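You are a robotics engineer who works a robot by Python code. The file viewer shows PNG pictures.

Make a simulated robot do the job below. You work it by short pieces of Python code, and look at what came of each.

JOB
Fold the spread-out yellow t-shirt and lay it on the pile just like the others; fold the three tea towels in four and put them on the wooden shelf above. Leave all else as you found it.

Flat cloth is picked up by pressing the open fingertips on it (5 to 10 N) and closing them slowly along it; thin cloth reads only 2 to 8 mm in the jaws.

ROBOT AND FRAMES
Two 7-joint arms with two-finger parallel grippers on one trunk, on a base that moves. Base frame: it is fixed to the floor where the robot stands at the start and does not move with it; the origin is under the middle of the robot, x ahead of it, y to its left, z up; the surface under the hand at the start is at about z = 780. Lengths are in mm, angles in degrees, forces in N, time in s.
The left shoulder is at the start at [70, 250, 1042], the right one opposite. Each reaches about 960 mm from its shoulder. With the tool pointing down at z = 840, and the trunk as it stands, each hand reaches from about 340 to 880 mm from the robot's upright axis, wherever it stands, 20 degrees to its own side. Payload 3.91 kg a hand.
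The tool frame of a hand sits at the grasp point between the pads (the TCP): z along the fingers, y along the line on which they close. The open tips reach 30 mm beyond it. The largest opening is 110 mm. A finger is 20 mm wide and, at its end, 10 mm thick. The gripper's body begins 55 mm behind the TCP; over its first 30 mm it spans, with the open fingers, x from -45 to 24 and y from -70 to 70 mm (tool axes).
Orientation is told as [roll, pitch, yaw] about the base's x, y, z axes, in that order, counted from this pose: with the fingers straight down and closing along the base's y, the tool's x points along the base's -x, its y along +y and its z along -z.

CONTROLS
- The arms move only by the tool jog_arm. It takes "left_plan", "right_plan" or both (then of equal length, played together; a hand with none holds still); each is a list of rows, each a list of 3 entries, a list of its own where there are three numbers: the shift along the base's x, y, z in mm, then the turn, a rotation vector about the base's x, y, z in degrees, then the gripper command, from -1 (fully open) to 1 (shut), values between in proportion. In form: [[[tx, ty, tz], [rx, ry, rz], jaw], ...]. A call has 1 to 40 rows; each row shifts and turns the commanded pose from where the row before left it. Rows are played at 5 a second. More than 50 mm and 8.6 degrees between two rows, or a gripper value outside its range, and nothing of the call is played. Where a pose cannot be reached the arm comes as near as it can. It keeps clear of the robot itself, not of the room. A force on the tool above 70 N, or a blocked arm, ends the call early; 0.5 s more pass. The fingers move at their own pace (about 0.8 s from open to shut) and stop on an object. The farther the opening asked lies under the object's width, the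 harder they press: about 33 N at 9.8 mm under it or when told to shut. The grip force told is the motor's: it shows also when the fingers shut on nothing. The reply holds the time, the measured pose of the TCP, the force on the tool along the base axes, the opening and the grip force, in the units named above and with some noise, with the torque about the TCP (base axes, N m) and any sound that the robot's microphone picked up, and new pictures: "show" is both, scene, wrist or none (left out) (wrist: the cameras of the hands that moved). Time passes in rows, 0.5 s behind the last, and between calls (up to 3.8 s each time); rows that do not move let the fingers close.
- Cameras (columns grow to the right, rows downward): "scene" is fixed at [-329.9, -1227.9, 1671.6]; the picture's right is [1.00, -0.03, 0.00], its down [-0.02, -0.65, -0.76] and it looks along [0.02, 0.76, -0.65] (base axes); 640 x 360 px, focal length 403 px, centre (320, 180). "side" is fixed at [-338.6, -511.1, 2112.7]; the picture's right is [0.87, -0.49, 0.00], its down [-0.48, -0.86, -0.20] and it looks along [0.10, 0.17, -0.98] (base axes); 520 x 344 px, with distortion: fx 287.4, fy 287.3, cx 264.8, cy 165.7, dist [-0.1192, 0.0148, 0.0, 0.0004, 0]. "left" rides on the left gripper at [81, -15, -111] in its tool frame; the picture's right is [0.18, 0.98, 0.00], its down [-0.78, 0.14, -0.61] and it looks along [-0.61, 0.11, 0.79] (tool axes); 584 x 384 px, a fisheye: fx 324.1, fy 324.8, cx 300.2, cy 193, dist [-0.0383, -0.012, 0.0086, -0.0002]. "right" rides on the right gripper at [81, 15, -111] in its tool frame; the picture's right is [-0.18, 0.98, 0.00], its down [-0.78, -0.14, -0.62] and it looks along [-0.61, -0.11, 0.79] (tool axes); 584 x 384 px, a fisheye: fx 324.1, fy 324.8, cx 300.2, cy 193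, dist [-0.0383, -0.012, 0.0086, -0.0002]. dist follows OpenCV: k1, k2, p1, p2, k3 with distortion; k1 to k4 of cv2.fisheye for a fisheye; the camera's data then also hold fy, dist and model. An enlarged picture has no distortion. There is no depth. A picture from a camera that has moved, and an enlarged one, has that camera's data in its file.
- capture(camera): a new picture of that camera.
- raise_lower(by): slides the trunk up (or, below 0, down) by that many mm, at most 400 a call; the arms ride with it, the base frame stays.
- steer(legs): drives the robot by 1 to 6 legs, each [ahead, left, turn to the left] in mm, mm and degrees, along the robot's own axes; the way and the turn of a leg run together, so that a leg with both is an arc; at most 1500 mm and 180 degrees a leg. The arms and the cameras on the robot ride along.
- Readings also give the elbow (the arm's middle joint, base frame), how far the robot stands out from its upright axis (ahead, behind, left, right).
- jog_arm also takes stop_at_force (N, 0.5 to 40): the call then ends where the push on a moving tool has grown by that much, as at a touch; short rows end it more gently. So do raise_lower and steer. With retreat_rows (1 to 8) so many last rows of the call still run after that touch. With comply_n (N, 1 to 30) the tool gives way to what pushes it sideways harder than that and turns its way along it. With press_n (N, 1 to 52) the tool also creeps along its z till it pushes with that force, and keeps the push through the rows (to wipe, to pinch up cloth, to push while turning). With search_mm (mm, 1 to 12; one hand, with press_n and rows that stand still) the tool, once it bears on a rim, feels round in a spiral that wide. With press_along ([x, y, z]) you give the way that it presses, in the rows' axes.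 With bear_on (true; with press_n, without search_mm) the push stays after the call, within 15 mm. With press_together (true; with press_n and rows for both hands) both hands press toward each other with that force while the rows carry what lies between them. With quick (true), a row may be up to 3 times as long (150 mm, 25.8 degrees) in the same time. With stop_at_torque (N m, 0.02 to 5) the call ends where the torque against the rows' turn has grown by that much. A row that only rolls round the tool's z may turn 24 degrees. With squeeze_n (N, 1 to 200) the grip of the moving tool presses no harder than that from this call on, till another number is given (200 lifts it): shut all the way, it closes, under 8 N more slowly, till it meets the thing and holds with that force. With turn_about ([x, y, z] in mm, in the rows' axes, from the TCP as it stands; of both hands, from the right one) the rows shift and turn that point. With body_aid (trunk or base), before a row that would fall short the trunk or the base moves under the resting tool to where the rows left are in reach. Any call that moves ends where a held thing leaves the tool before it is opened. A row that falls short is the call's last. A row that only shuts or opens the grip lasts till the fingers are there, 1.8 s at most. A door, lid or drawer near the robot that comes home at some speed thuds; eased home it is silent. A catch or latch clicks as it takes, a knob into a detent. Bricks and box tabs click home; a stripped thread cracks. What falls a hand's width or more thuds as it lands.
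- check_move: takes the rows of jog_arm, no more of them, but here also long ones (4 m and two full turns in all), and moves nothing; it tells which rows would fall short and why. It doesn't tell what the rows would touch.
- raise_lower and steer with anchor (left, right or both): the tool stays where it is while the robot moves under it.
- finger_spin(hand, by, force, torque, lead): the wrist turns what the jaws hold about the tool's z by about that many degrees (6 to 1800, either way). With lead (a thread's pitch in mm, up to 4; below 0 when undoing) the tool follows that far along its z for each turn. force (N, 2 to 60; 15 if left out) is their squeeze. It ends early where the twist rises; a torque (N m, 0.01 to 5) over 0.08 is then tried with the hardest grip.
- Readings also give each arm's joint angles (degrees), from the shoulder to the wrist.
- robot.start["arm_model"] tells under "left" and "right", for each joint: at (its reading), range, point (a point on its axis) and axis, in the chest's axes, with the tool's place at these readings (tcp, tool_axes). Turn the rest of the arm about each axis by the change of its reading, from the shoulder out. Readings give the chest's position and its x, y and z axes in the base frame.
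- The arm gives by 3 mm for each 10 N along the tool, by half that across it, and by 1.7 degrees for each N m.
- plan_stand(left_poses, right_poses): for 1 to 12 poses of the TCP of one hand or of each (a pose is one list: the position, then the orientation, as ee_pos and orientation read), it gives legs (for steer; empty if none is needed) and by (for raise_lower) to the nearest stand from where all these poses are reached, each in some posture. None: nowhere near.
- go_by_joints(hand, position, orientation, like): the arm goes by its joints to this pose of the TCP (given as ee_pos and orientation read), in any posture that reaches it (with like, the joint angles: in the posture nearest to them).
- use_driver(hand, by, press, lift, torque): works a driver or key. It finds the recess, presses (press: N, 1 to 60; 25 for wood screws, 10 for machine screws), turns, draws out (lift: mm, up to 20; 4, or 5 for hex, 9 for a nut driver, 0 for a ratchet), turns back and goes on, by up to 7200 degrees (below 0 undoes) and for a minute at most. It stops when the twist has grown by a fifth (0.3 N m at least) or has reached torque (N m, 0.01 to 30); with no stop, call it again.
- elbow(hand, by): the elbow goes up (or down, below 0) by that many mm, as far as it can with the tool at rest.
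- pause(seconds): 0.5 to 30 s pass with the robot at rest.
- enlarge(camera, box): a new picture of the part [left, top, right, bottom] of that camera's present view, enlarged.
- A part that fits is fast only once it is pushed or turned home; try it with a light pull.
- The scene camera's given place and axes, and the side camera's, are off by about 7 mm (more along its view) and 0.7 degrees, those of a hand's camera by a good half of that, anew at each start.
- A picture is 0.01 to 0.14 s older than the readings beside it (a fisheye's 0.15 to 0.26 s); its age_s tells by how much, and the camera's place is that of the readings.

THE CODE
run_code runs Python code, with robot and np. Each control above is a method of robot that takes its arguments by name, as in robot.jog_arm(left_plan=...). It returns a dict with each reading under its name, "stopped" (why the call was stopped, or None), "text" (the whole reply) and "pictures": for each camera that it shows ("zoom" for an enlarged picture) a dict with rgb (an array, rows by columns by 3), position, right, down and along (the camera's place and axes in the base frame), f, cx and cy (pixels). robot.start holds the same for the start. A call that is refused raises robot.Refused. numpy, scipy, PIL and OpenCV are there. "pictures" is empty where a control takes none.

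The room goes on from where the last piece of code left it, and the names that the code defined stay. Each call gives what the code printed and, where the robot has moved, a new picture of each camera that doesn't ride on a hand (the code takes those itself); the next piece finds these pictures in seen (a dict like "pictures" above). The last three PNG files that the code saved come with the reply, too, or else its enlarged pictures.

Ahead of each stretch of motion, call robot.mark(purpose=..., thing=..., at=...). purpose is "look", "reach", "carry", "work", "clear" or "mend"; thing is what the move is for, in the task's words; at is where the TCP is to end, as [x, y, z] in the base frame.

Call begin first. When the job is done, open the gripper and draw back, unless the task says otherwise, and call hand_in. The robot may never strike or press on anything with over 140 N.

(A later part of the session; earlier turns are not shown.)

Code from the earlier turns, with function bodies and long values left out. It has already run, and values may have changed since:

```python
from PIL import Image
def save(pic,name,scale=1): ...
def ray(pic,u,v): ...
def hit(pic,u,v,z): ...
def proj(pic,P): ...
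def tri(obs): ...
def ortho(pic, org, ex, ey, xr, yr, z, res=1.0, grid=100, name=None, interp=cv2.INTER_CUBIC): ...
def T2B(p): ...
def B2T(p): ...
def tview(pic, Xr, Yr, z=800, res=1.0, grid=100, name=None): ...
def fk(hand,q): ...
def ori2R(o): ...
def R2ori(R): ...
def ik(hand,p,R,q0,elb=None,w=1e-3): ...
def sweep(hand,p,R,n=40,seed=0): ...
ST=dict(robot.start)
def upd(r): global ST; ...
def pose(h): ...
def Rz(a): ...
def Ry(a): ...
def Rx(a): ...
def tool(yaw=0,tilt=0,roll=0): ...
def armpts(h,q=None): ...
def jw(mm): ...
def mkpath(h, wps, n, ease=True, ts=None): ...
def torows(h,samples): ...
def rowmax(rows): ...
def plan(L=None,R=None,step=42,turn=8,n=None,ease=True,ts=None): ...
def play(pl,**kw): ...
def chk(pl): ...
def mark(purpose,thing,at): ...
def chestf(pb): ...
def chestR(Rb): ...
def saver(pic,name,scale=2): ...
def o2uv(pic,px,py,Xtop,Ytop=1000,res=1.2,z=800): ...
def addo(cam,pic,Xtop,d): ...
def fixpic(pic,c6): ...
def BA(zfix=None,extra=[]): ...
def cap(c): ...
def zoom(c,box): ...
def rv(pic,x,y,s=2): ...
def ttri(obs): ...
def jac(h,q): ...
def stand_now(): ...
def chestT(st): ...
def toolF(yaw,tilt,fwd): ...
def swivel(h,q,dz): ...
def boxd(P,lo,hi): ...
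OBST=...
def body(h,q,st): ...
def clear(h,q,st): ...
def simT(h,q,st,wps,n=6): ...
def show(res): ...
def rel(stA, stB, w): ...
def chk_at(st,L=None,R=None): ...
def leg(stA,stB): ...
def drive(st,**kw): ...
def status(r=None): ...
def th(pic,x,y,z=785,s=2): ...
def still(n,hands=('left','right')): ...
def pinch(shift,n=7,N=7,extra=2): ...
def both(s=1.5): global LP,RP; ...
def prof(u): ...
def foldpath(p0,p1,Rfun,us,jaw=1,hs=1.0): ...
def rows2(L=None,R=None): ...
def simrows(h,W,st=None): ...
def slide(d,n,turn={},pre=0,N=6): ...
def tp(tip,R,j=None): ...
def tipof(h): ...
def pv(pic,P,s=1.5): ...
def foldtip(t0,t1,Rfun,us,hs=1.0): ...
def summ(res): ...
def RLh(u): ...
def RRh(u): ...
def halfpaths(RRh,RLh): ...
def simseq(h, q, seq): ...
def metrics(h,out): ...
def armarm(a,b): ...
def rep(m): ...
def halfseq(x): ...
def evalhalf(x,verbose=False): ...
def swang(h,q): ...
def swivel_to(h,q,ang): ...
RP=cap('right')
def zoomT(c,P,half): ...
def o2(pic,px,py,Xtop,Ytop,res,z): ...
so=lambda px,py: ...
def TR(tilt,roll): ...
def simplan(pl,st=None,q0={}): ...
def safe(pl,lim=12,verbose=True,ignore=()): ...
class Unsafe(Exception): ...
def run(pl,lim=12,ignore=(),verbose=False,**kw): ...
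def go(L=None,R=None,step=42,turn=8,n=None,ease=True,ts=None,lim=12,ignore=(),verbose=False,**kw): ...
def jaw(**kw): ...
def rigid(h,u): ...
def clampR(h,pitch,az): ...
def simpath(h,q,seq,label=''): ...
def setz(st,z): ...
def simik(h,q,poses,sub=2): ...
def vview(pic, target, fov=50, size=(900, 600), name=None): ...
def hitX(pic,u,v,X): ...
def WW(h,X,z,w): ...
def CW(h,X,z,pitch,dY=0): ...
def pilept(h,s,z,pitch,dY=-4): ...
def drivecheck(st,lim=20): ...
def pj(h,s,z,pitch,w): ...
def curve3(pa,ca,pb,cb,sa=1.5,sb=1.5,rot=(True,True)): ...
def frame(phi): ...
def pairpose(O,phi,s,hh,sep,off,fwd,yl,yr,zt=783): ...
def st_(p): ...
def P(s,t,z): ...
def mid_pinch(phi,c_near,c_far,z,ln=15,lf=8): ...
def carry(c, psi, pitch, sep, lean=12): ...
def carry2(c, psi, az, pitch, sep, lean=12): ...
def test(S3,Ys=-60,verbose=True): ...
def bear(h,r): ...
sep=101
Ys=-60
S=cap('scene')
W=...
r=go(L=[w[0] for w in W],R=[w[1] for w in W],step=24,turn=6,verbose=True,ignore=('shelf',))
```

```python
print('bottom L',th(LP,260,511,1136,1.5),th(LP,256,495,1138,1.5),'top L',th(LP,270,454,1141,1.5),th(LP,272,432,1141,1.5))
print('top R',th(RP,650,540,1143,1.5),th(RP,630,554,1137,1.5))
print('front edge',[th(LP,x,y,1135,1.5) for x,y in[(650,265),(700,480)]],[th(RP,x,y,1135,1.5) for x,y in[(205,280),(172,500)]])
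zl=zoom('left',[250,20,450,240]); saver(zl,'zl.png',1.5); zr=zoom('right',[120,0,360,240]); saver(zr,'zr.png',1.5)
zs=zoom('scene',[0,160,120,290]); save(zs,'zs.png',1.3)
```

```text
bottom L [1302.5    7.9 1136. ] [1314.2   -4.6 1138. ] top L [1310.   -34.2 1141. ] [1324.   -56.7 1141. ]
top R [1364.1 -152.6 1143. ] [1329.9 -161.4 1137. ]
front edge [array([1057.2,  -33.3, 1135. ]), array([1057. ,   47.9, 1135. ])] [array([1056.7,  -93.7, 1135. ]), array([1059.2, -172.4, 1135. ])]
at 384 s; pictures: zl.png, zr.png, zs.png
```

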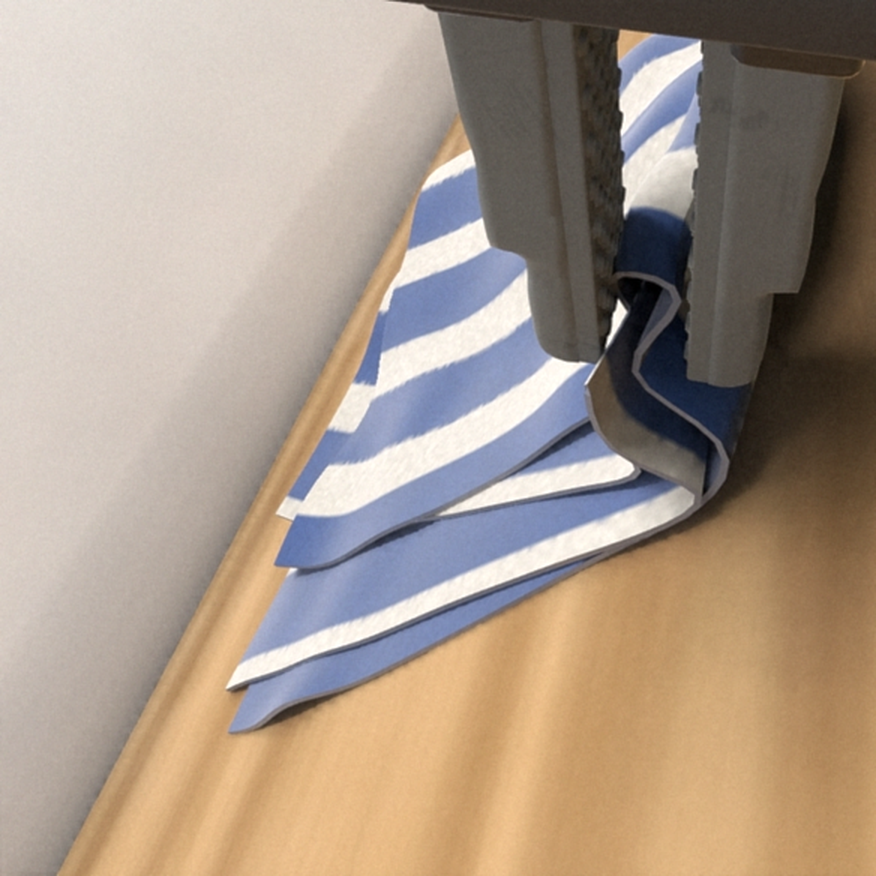

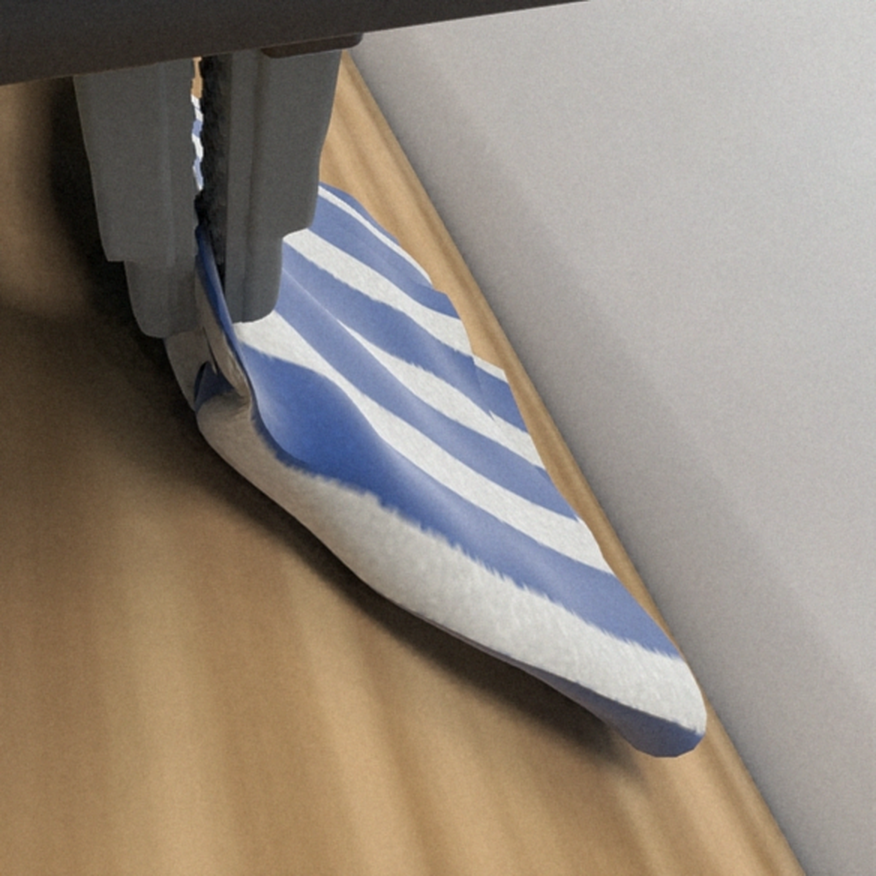

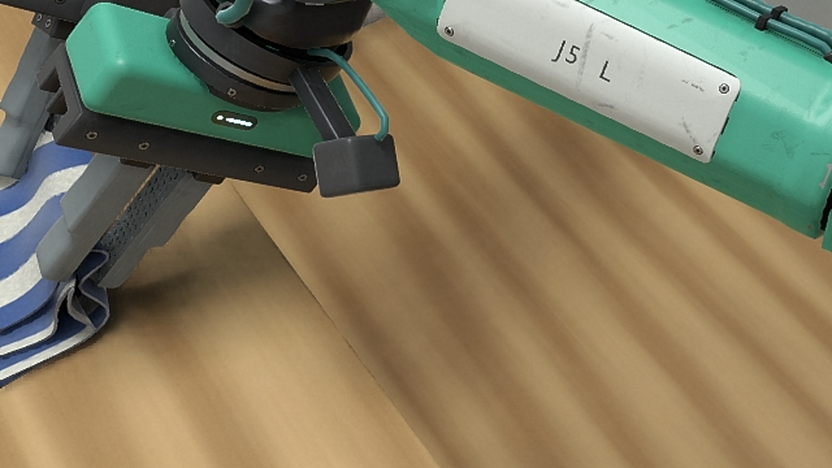

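```python
curve3(zl,[(275,567),(296,516),(326,465),(362,420),(378,385),(388,320),(403,262),(416,205),(428,178),(470,150)],zr,[(675,757),(706,728),(690,665),(640,600),(582,520),(545,468),(500,420),(478,385),(462,330),(448,296),(400,245),(350,200),(320,185)])
print(ttri([rv(zl,276,514,1.5),rv(zr,448,295,1.5)]))
print([th(zl,x,y,1137,1.5) for x,y in[(229,732),(226,689),(275,567),(276,514),(425,182),(700,520),(640,470)]])
print([th(zr,x,y,1137,1.5) for x,y in[(675,757),(610,728),(400,605),(200,425)]])
```

```text
[([1273, -17, 1155], np.float64(0.5))]
[([1268, -23, 1157], np.float64(0.3))]
[([1261, -28, 1159], np.float64(0.3))]
[([1252, -32, 1161], np.float64(0.3))]
[([1241, -34, 1163], np.float64(0.2))]
[([1231, -37, 1165], np.float64(0.1))]
[([1227, -44, 1167], np.float64(0.2))]
[([1227, -53, 1170], np.float64(0.3))]
[([1262, -91, 1161], np.float64(0.0)), ([1249, -81, 1165], np.float64(-0.1)), ([1226, -62, 1173], np.float64(0.3))]
[([1331, -163, 1141], np.float64(-0.3)), ([1259, -101, 1164], np.float64(0.1)), ([1236, -81, 1171], np.float64(-0.2)), ([1224, -70, 1175], np.float64(0.2))]
[([1316, -165, 1149], np.float64(-0.1)), ([1256, -111, 1167], np.float64(0.2))]
[([1301, -168, 1156], np.float64(-0.7)), ([1255, -123, 1170], np.float64(0.0))]
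[([1287, -171, 1160], np.float64(-0.6)), ([1241, -124, 1173], np.float64(0.1))]
[([1216, -111, 1175], np.float64(0.1)), ([1214, -108, 1176], np.float64(-0.0)), ([1193, -85, 1183], np.float64(0.0))]
(array([1282.1,  -32.5, 1157.7]), array([0.2, 0.2]))
[array([1303.6,    8.2, 1137. ]), array([1318.8,   -5.3, 1137. ]), array([1325.4,  -41.5, 1137. ]), array([1346.5,  -66. , 1137. ]), array([1367.7, -244.3, 1137. ]), array([1145.6,    3.1, 1137. ]), array([1164.2,  -13.4, 1137. ])]
[array([1341.5, -160.9, 1137. ]), array([1303.3, -157.4, 1137. ]), array([1214.8, -142. , 1137. ]), array([1156.9, -115.8, 1137. ])]
at 384 s; pictures: none, as the robot has not moved
```

```python
w=carry([1122,Ys,1156],0,45,sep)
r=go(L=[w[0]],R=[w[1]],n=2,ignore=('shelf',)); status(r)
mark('clear','blue striped tea towel',[1060,Ys+70,1250])
def wj(w,j): return [(x[0],x[1],j) for x in w]
W=[wj(carry([1125,Ys,1162],0,45,sep),jw(28)),wj(carry([1085,Ys,1166],0,45,sep+4),jw(32)),wj(carry([1075,Ys,1210],0,42,sep+20),jw(36)),wj(carry([1120,Ys,1260],0,35,sep+40),jw(36))]
r=go(L=[w[0] for w in W],R=[w[1] for w in W],n=12,ts=[0.25,0.55,0.75,1.0],ease=False,ignore=('shelf',),verbose=True); status(r)
both()
zs=zoom('scene',[0,160,120,290]); save(zs,'zs.png',1.3)
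```

```text
stopped: None
t 384.9 stand [380.0, 29.6, -9.8, 1471.5]
left p [1101.6   -3.4 1177. ] z [0.69, -0.21, -0.69] y [0.71, 0.0, 0.71] w 11.7 gf 30.2 F [-0.5 -1.7 -0.2] elb [782, 343, 1207] q [44, 20, -50, 95, 15, -74, -34]
right p [1101.7 -116.9 1177.1] z [0.69, 0.21, -0.69] y [-0.71, -0.0, -0.71] w 3.6 gf 33.2 F [ 0.5  1.3 -0.7] elb [664, -327, 1182] q [41, 10, -39, 87, 22, -68, -64]
left {'err': np.float64(0.2), 'cl': {}, 'jm': [108, 43, 97, 38, 133, 23, 133]} qend [54, 20, -43, 97, 31, -92, -39]
right {'err': np.float64(0.2), 'cl': {}, 'jm': [104, 32, 108, 45, 131, 27, 108]} qend [52, 9, -34, 87, 33, -88, -64]
arm-arm 45
stopped: None
t 388.5 stand [380.0, 29.6, -9.8, 1472.4]
left p [1103.8   17.  1282.9] z [0.56, -0.2, -0.8] y [0.82, -0.0, 0.57] w 35.8 gf 0.0 F [-0.4 -0.4 -0.6] elb [823, 334, 1258] q [54, 20, -43, 97, 30, -92, -39]
right p [1103.7 -136.7 1283. ] z [0.56, 0.21, -0.8] y [-0.82, 0.0, -0.57] w 36.0 gf 0.2 F [ 0.2  0.4 -0.6] elb [717, -331, 1242] q [52, 9, -34, 87, 33, -88, -64]
at 389 s; pictures: scene, side, l.png, r.png, zs.png
```

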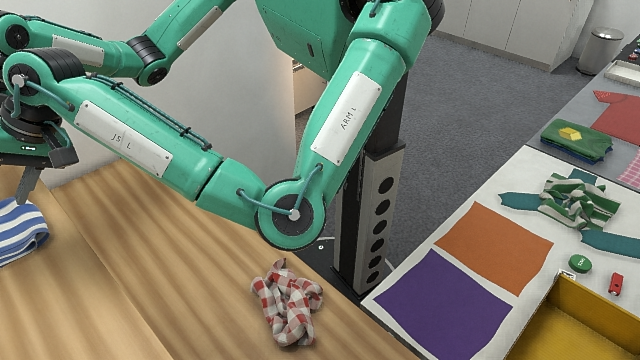

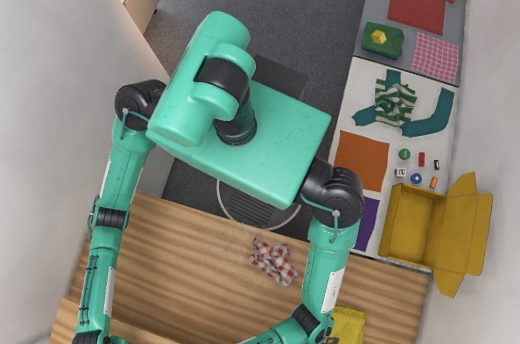

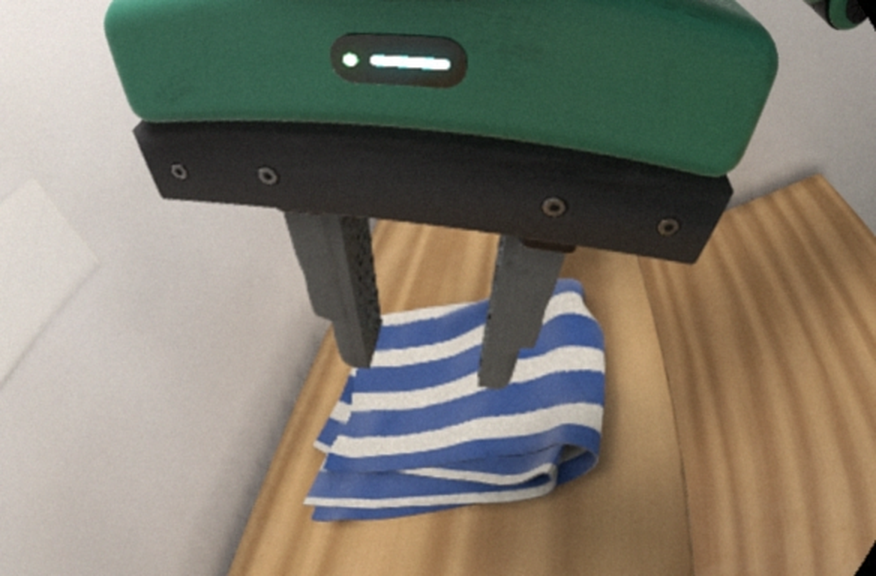

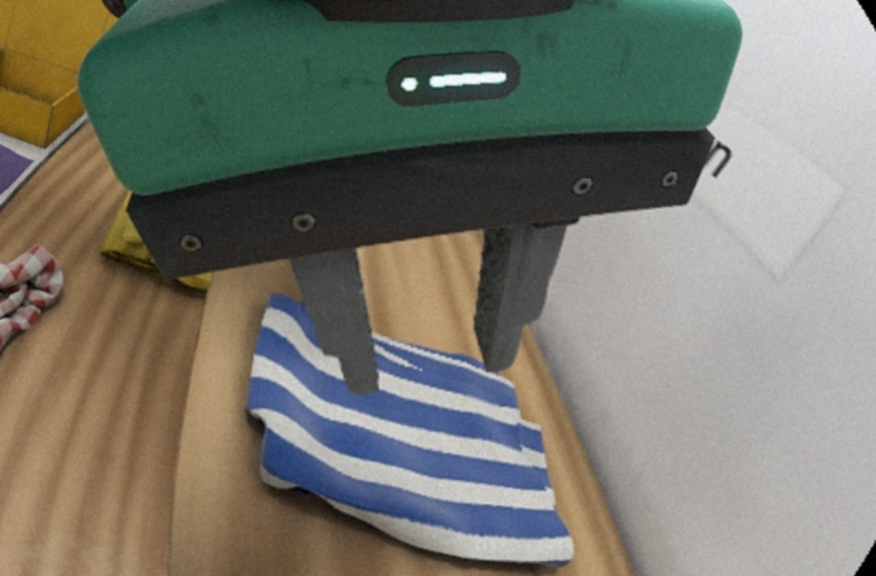

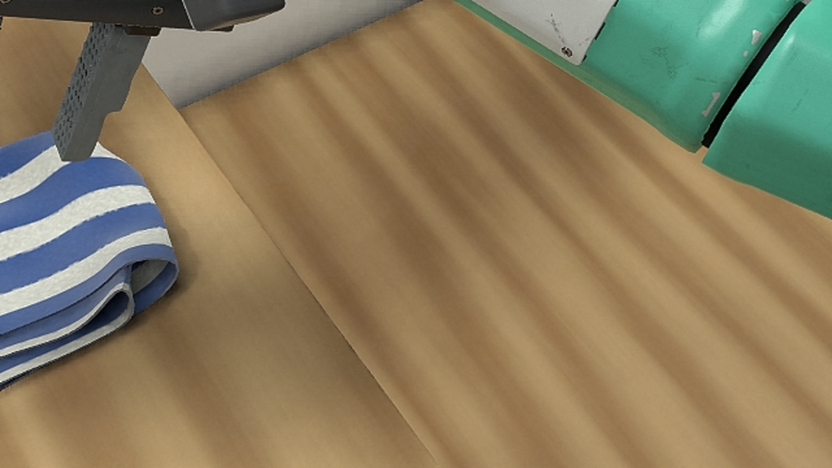

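```python
zl=zoom('left',[160,15,400,215]); saver(zl,'zl.png',1.5); zr=zoom('right',[180,0,440,210]); saver(zr,'zr.png',1.5)
a=tview(zl,(1050,1380),(-220,60),1145,0.6,50); b=tview(zr,(1050,1380),(-220,60),1145,0.6,50)
im=Image.new('RGB',(a.width*2,a.height)); im.paste(a,(0,0)); im.paste(b,(a.width,0)); im.save('a.png')
```

```text
at 389 s; pictures: zl.png, zr.png, a.png
```

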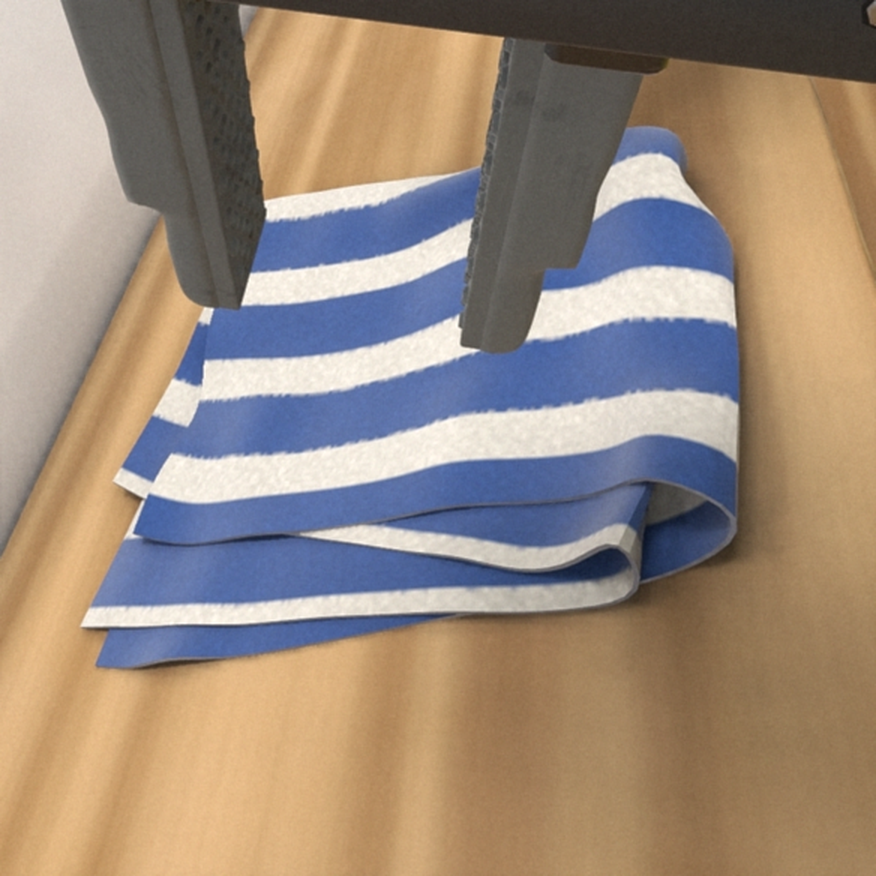

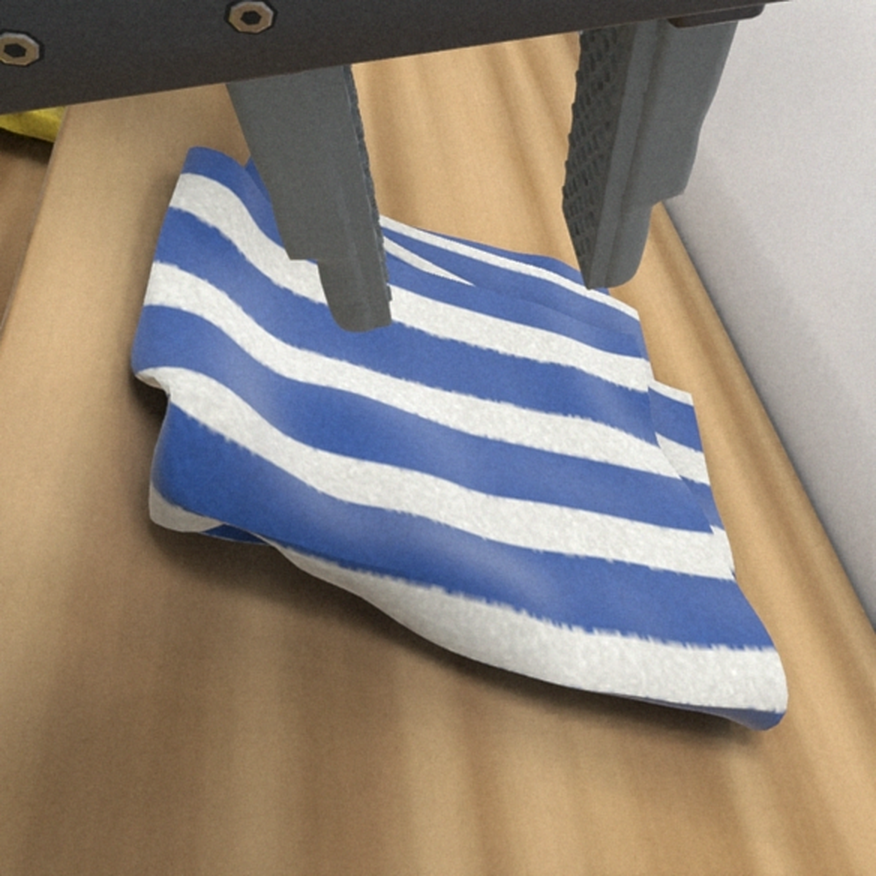

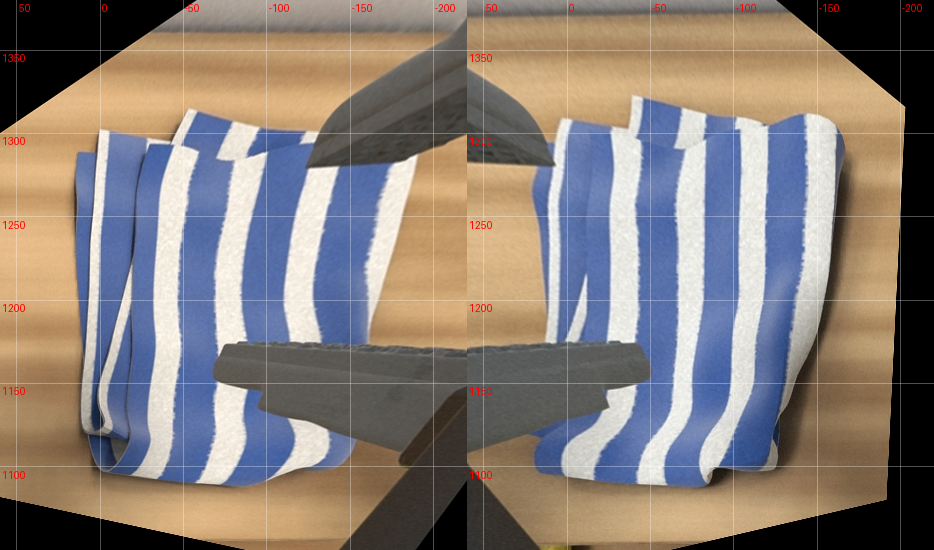

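```python
for nm,a_,b_ in[('l2',(114,481),(692,393)),('l3',(82,627),(638,309)),('l1',(135,535),(641,330)),('l2b',(153,414),(700,450)),('l2c',(176,379),(710,484))]:
    print(nm,ttri([rv(zl,*a_,1.5),rv(zr,*b_,1.5)]))
now=stand_now()
for pitch in (30,38):
    Rn=toolF(-90,3,pitch)
    simpath('left',np.array(ST['left_joint angles']),[(now,*pose('left')),(now,*tp([1322,-62,1200],Rn)[:2]),(now,*tp([1322,-62,1145],Rn)[:2]),(now,*tp([1322,-20,1145],Rn)[:2])],str(pitch))
```

```text
l2 (array([1308.5,  -48.1, 1153. ]), array([2.8, 2.8]))
l3 (array([1304. ,    0.3, 1146.6]), array([2.7, 2.7]))
l1 (array([1286.5,  -23.8, 1155.4]), array([4.2, 4.2]))
l2b (array([1301.5,  -74.7, 1152. ]), array([2., 2.]))
l2c (array([1297.6,  -89.8, 1152.2]), array([3., 3.]))
30 left {'err': np.float64(33.3), 'cl': {}, 'jm': [94, 18, 96, 17, 130, 27, 113]} [74, -4, -50, 19, 34, -59, -59] sw 47
38 left {'err': np.float64(5.1), 'cl': {'shelf': 34}, 'jm': [93, 12, 99, 8, 135, 28, 117]} [70, -2, -48, 26, 24, -54, -54] sw 44
at 389 s; pictures: none, as the robot has not moved
```

```python
zs=zoom('scene',[235,245,340,355]); save(zs,'zs.png',1.4)
zc=zoom('side',[240,228,308,294]); save(zc,'zc.png',1.4)
a=tview(zc,(630,890),(60,360),800,0.5,50); b=tview(zs,(630,890),(60,360),800,0.5,50)
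im=Image.new('RGB',(a.width*2,a.height)); im.paste(a,(0,0)); im.paste(b,(a.width,0)); im.save('a.png')
```

```text
at 389 s; pictures: zs.png, zc.png, a.png
```

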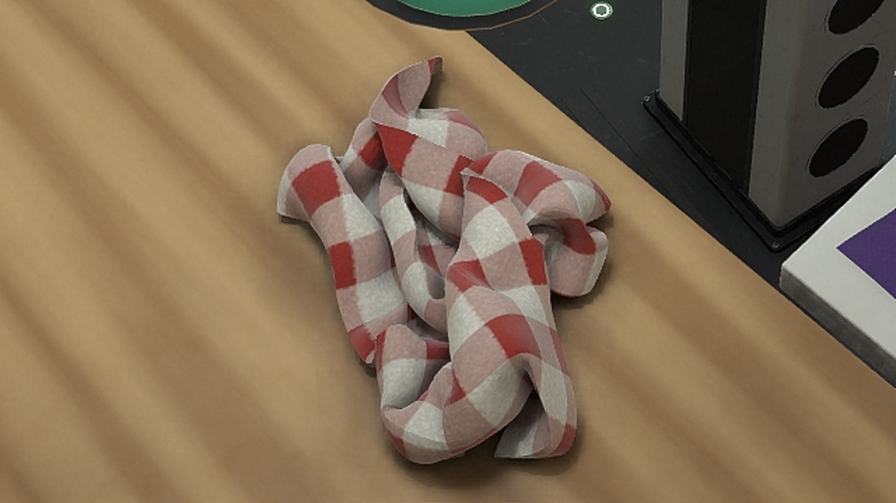

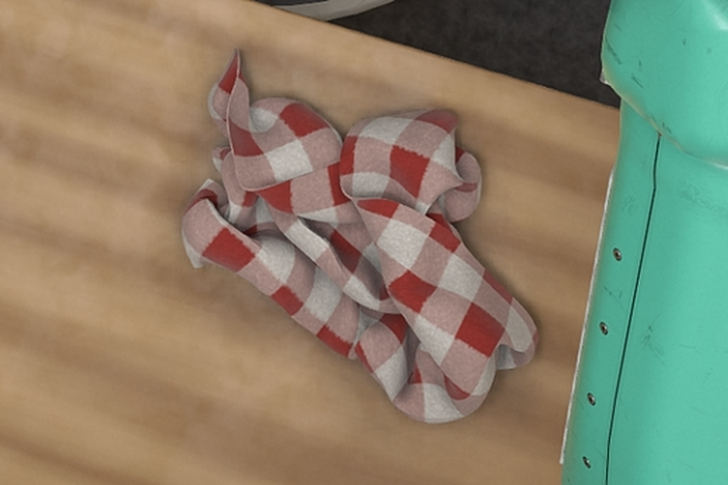

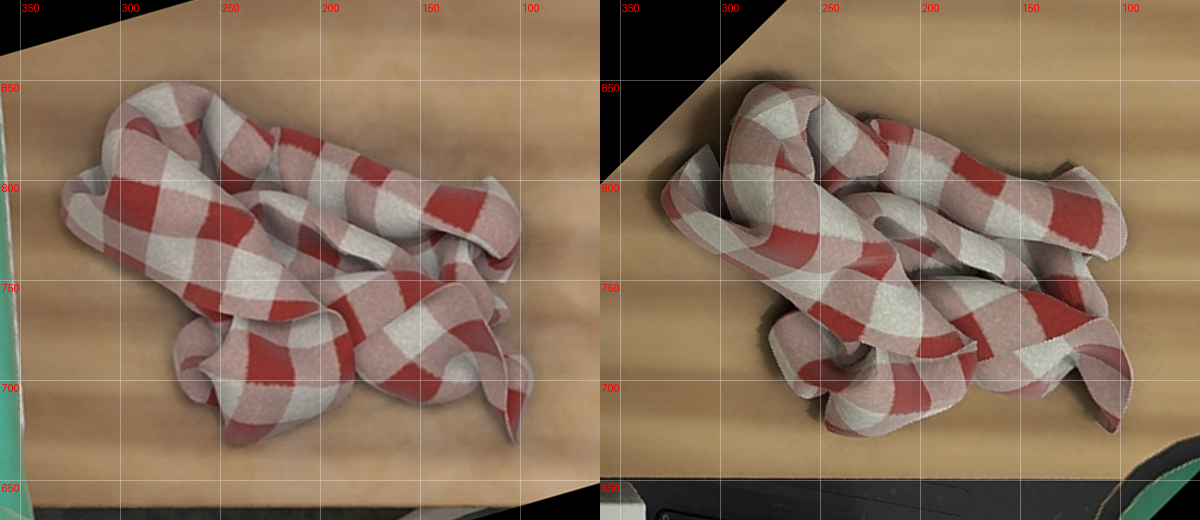

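```python
ims=[]
for c in('scene','side'):
    for p in [(670,103,795),(730,195,835),(802,114,790),(812,305,790)]:
        pic=cap(c); uv=proj(pic,T2B(p))[0]; hw=20 if c=='scene' else 13
        z=zoom(c,[uv[0]-hw,uv[1]-hw,uv[0]+hw,min(uv[1]+hw,pic['rgb'].shape[0])])
        im=Image.fromarray(np.asarray(z['rgb']).astype(np.uint8)); w_,h_=im.size; m=min(w_,h_); ims.append(im.crop(((w_-m)//2,(h_-m)//2,(w_+m)//2,(h_+m)//2)).resize((340,340),Image.LANCZOS))
im=Image.new('RGB',(1360,680))
for i,a in enumerate(ims): im.paste(a,(i%4*340,i//4*340))
im.save('a.png')
print('C1',ttri([(zs,441/1.4,57/1.4),(zc,238/1.4,47/1.4)]),'C2',ttri([(zs,463/1.4,172/1.4),(zc,352/1.4,199/1.4)]),'C3',ttri([(zs,278/1.4,215/1.4),(zc,194/1.4,268/1.4)]),'C4',ttri([(zs,495/1.4,457/1.4),(zc,496/1.4,369/1.4)]))
```

```text
C1 (array([668.7, 101. , 793.5]), array([2.1, 2.1])) C2 (array([732.8, 194.1, 836.7]), array([1.6, 1.6])) C3 (array([804. , 114. , 788.2]), array([0., 0.])) C4 (array([812.1, 307. , 792.8]), array([4.9, 4.9]))
at 389 s; pictures: a.png
```

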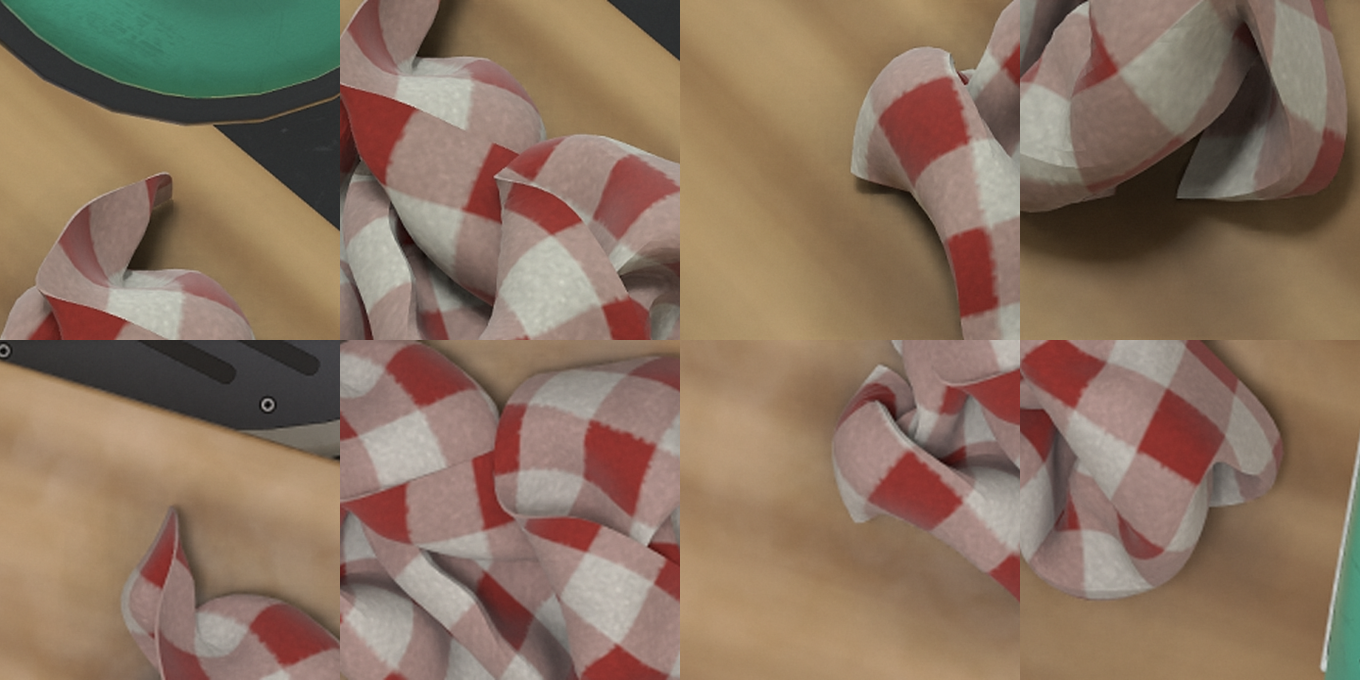

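```python
Rn=toolF(90,2,42)
mark('work','blue striped tea towel',[1245,-140,1172])
r=go(R=[tp([1225,-178,1215],Rn,jw(8)),tp([1268,-186,1160],Rn,1.0)],ignore=('shelf',),verbose=True); status(r)
both()
zr=zoom('right',[150,30,400,230]); saver(zr,'zr.png',1.5)
```

```text
right {'err': np.float64(0.2), 'cl': {'shelf': 45}, 'jm': [110, 24, 109, 45, 132, 29, 100]} qend [60, 1, -38, 47, 23, -58, -72]
stopped: None
t 390.9 stand [380.0, 29.6, -9.8, 1472.4]
left p [1103.9   17.4 1282.7] z [0.56, -0.2, -0.8] y [0.82, -0.0, 0.57] w 35.8 gf 0.0 F [-0.4 -0.4 -0.8] elb [823, 334, 1258] q [54, 20, -43, 97, 30, -92, -39]
right p [1247.3 -187.4 1183.1] z [0.67, 0.03, -0.74] y [-0.74, -0.0, -0.67] w 0.0 gf 26.3 F [ 0.2  0.4 -0.3] elb [757, -285, 1288] q [60, 2, -39, 47, 23, -58, -72]
at 391 s; pictures: scene, side, l.png, r.png, zr.png
```

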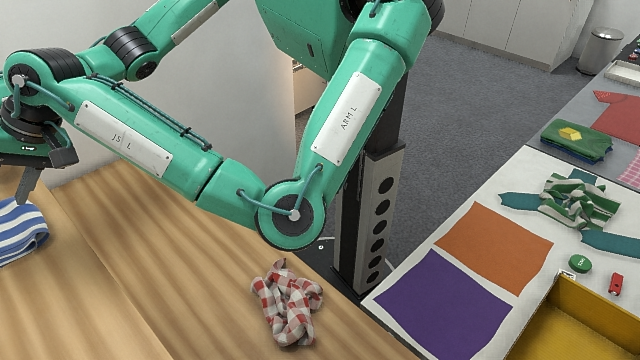

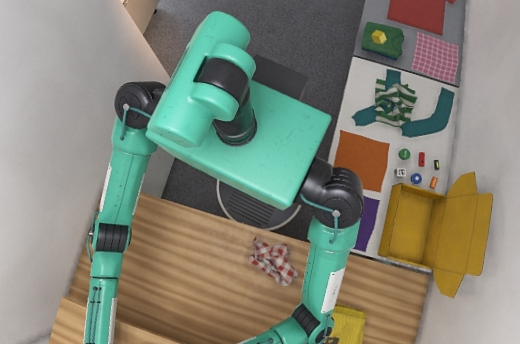

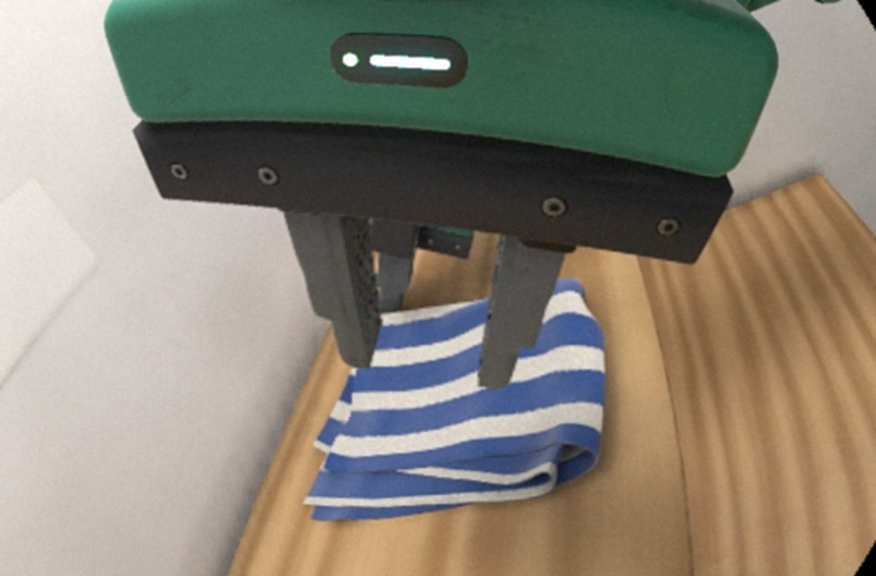

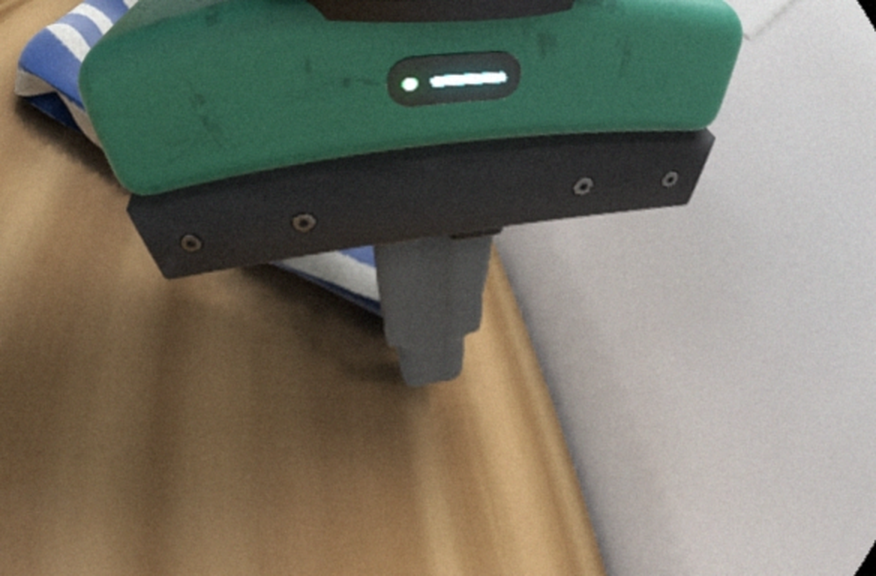

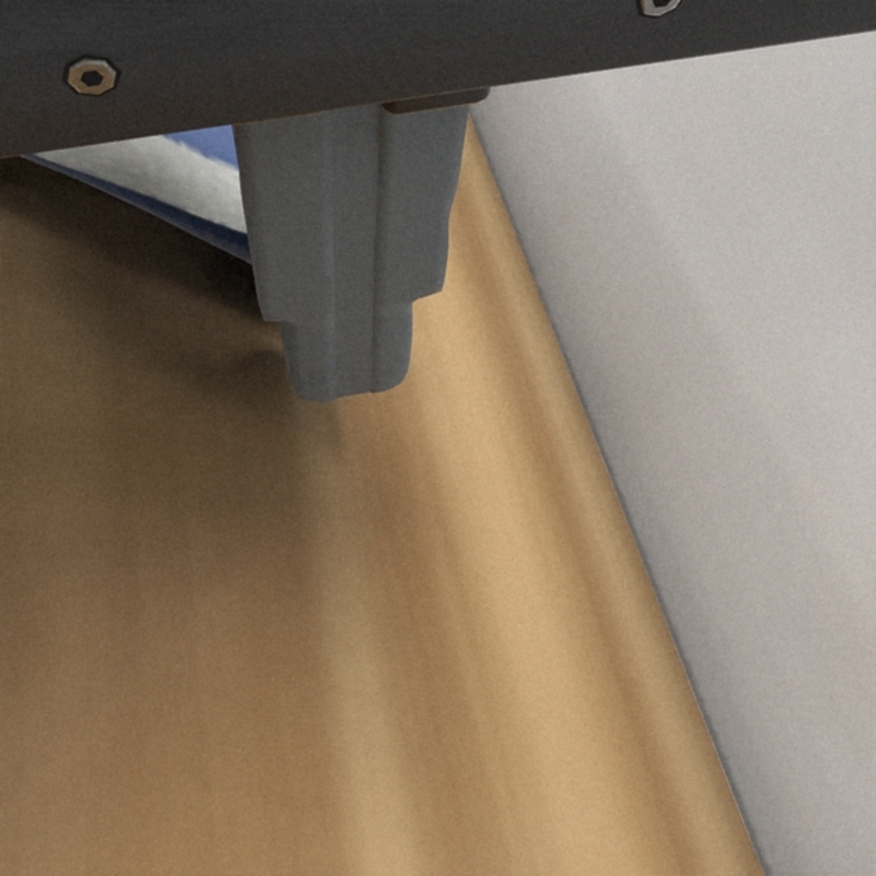

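```python
r=go(R=[tp([1270,-182,1138],Rn,1.0)],n=3,ease=False,ignore=('shelf',),stop_at_force=2.0); status(r); t=tipof('right'); print(t)
r=go(R=[tp([1270,-175,t[2]+2.5],Rn,1.0),tp([1272,-140,t[2]+2.5],Rn,1.0)],n=6,ignore=('shelf',)); status(r)
both()
zl=zoom('left',[160,15,400,215]); saver(zl,'zl.png',1.5)
```

```text
STOPPED stopped in row 3 (right hand): the force on the tool changed by as much as was asked; the commanded pose now lies on the row's line, as far along as the tool got
stopped: stopped in row 3 (right hand): the force on the tool changed by as much as was asked; the commanded pose now lies on the row's line, as far along as the tool got
t 392.1 stand [380.0, 29.6, -9.8, 1472.4]
left p [1103.9   17.1 1282.7] z [0.56, -0.2, -0.8] y [0.82, -0.0, 0.57] w 35.8 gf 0.1 F [-0.6 -0.4 -0.8] elb [823, 334, 1258] q [54, 20, -43, 97, 30, -92, -39]
right p [1247.9 -185.1 1173.5] z [0.67, 0.03, -0.74] y [-0.74, -0.0, -0.67] w 0.0 gf 25.9 F [ 0.1 -0.1  1.1] elb [757, -282, 1287] q [60, 1, -39, 46, 23, -56, -72]
[1268.  -184.2 1151.2]
stopped: None
t 394.0 stand [380.0, 29.6, -9.8, 1472.3]
left p [1104.1   17.4 1282.6] z [0.56, -0.2, -0.8] y [0.82, -0.0, 0.57] w 35.8 gf 0.1 F [-0.3 -0.3 -0.8] elb [823, 334, 1258] q [54, 20, -43, 97, 30, -92, -39]
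right p [1252.7 -140.9 1175.9] z [0.67, 0.04, -0.74] y [-0.74, -0.01, -0.67] w 0.0 gf 25.6 F [ 0.7  0.4 -0.5] elb [765, -254, 1296] q [62, -3, -40, 42, 21, -56, -70]
at 394 s; pictures: scene, side, l.png, r.png, zl.png
```

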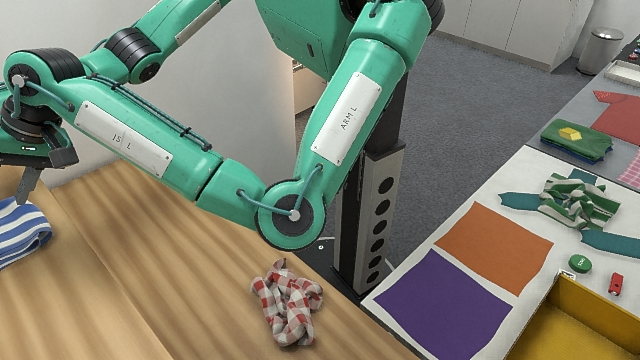

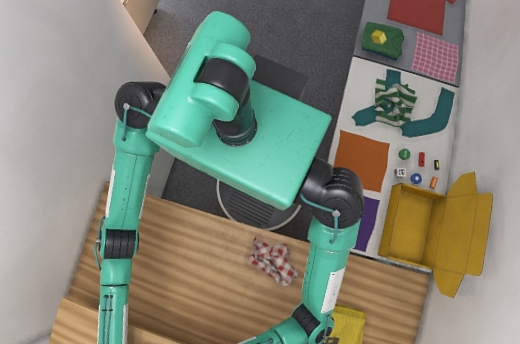

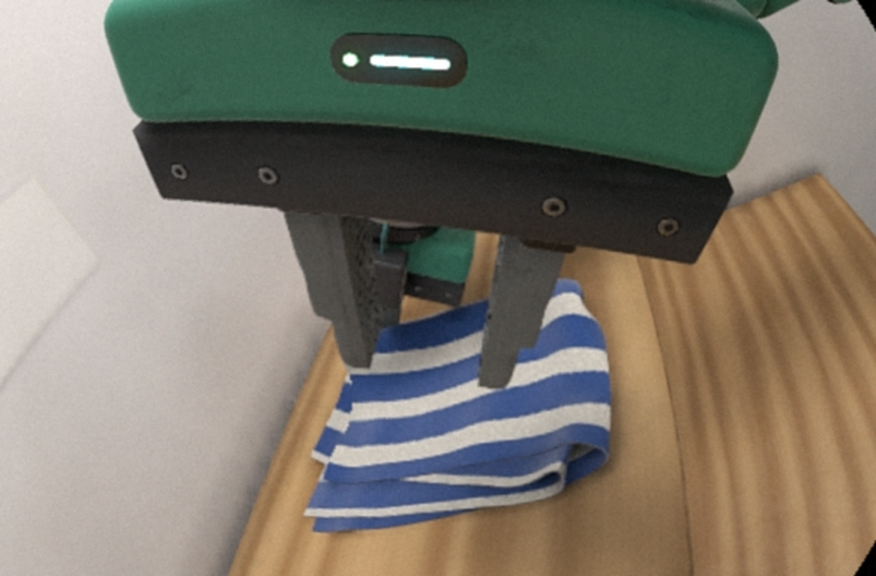

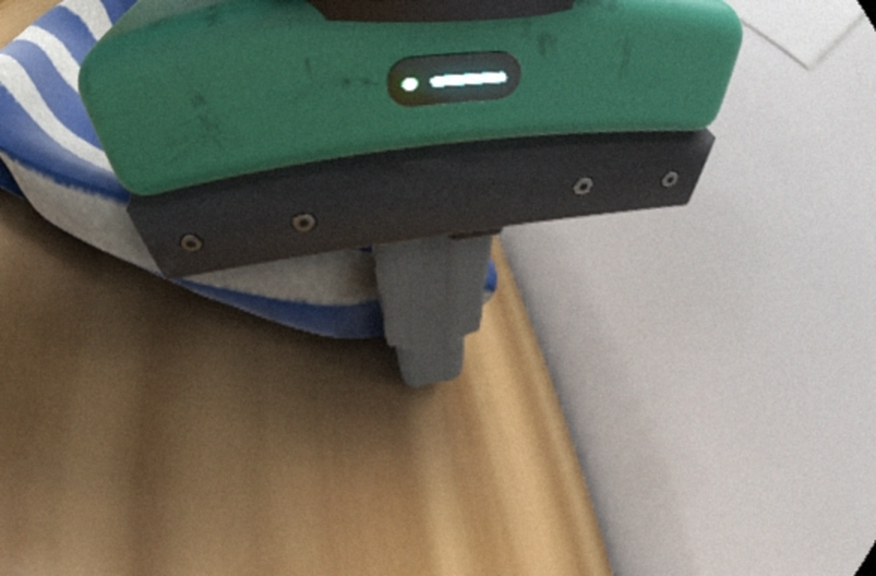

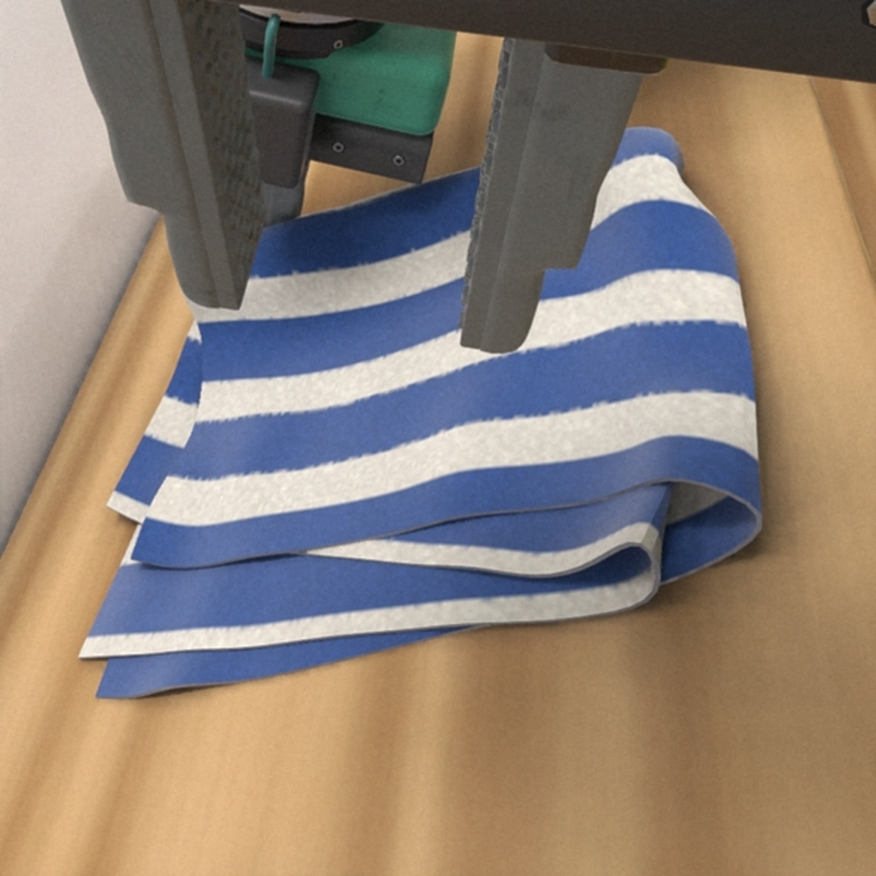

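```python
OBST['shelf']=([1057,-475,1118],[1400,440,1145])
mark('clear','blue striped tea towel',[1150,-170,1260])
r=go(R=[tp([1262,-162,1175],Rn,jw(10)),tp([1170,-175,1245],toolF(70,4,42),jw(45))],ignore=('shelf',)); status(r)
both(); zl=zoom('left',[160,15,400,215]); saver(zl,'zl.png',1.5)
S4=(170,120,0,1472)
mark('reach','red checked tea towel',[740,210,900])
if drivecheck(S4): r=drive(S4); status(r)
print(tipof('left'),tipof('right'))
```

```text
stopped: None
t 395.7 stand [380.0, 29.6, -9.8, 1472.3]
left p [1104.4   17.2 1282.5] z [0.56, -0.2, -0.8] y [0.82, -0.0, 0.57] w 35.8 gf 0.0 F [-0.2 -0.8 -0.8] elb [823, 334, 1258] q [54, 20, -43, 97, 30, -92, -39]
right p [1148.9 -177.5 1266.9] z [0.69, 0.07, -0.72] y [-0.7, 0.35, -0.63] w 44.9 gf 0.1 F [ 0.5  0.6 -0.6] elb [713, -321, 1233] q [50, 8, -32, 82, 20, -79, -48]
drive clearance {}
stopped: None
t 398.0 stand [168.7, 123.7, -0.1, 1472.7]
left p [ 884.2  231.2 1282.6] z [0.59, -0.11, -0.8] y [0.81, 0.14, 0.57] w 35.8 gf 0.1 F [-0.1 -0.3 -0.5] elb [554, 495, 1258] q [54, 20, -43, 96, 30, -92, -39]
right p [ 961.6   46.6 1267.1] z [0.67, 0.18, -0.72] y [-0.75, 0.22, -0.63] w 44.9 gf 0.1 F [ 0.3  0.9 -0.2] elb [557, -170, 1233] q [50, 8, -32, 82, 20, -79, -48]
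[ 901.8  228.  1258.5] [ 981.6   52.1 1245.4]
at 398 s; pictures: scene, side, l.png, r.png, zl.png
```

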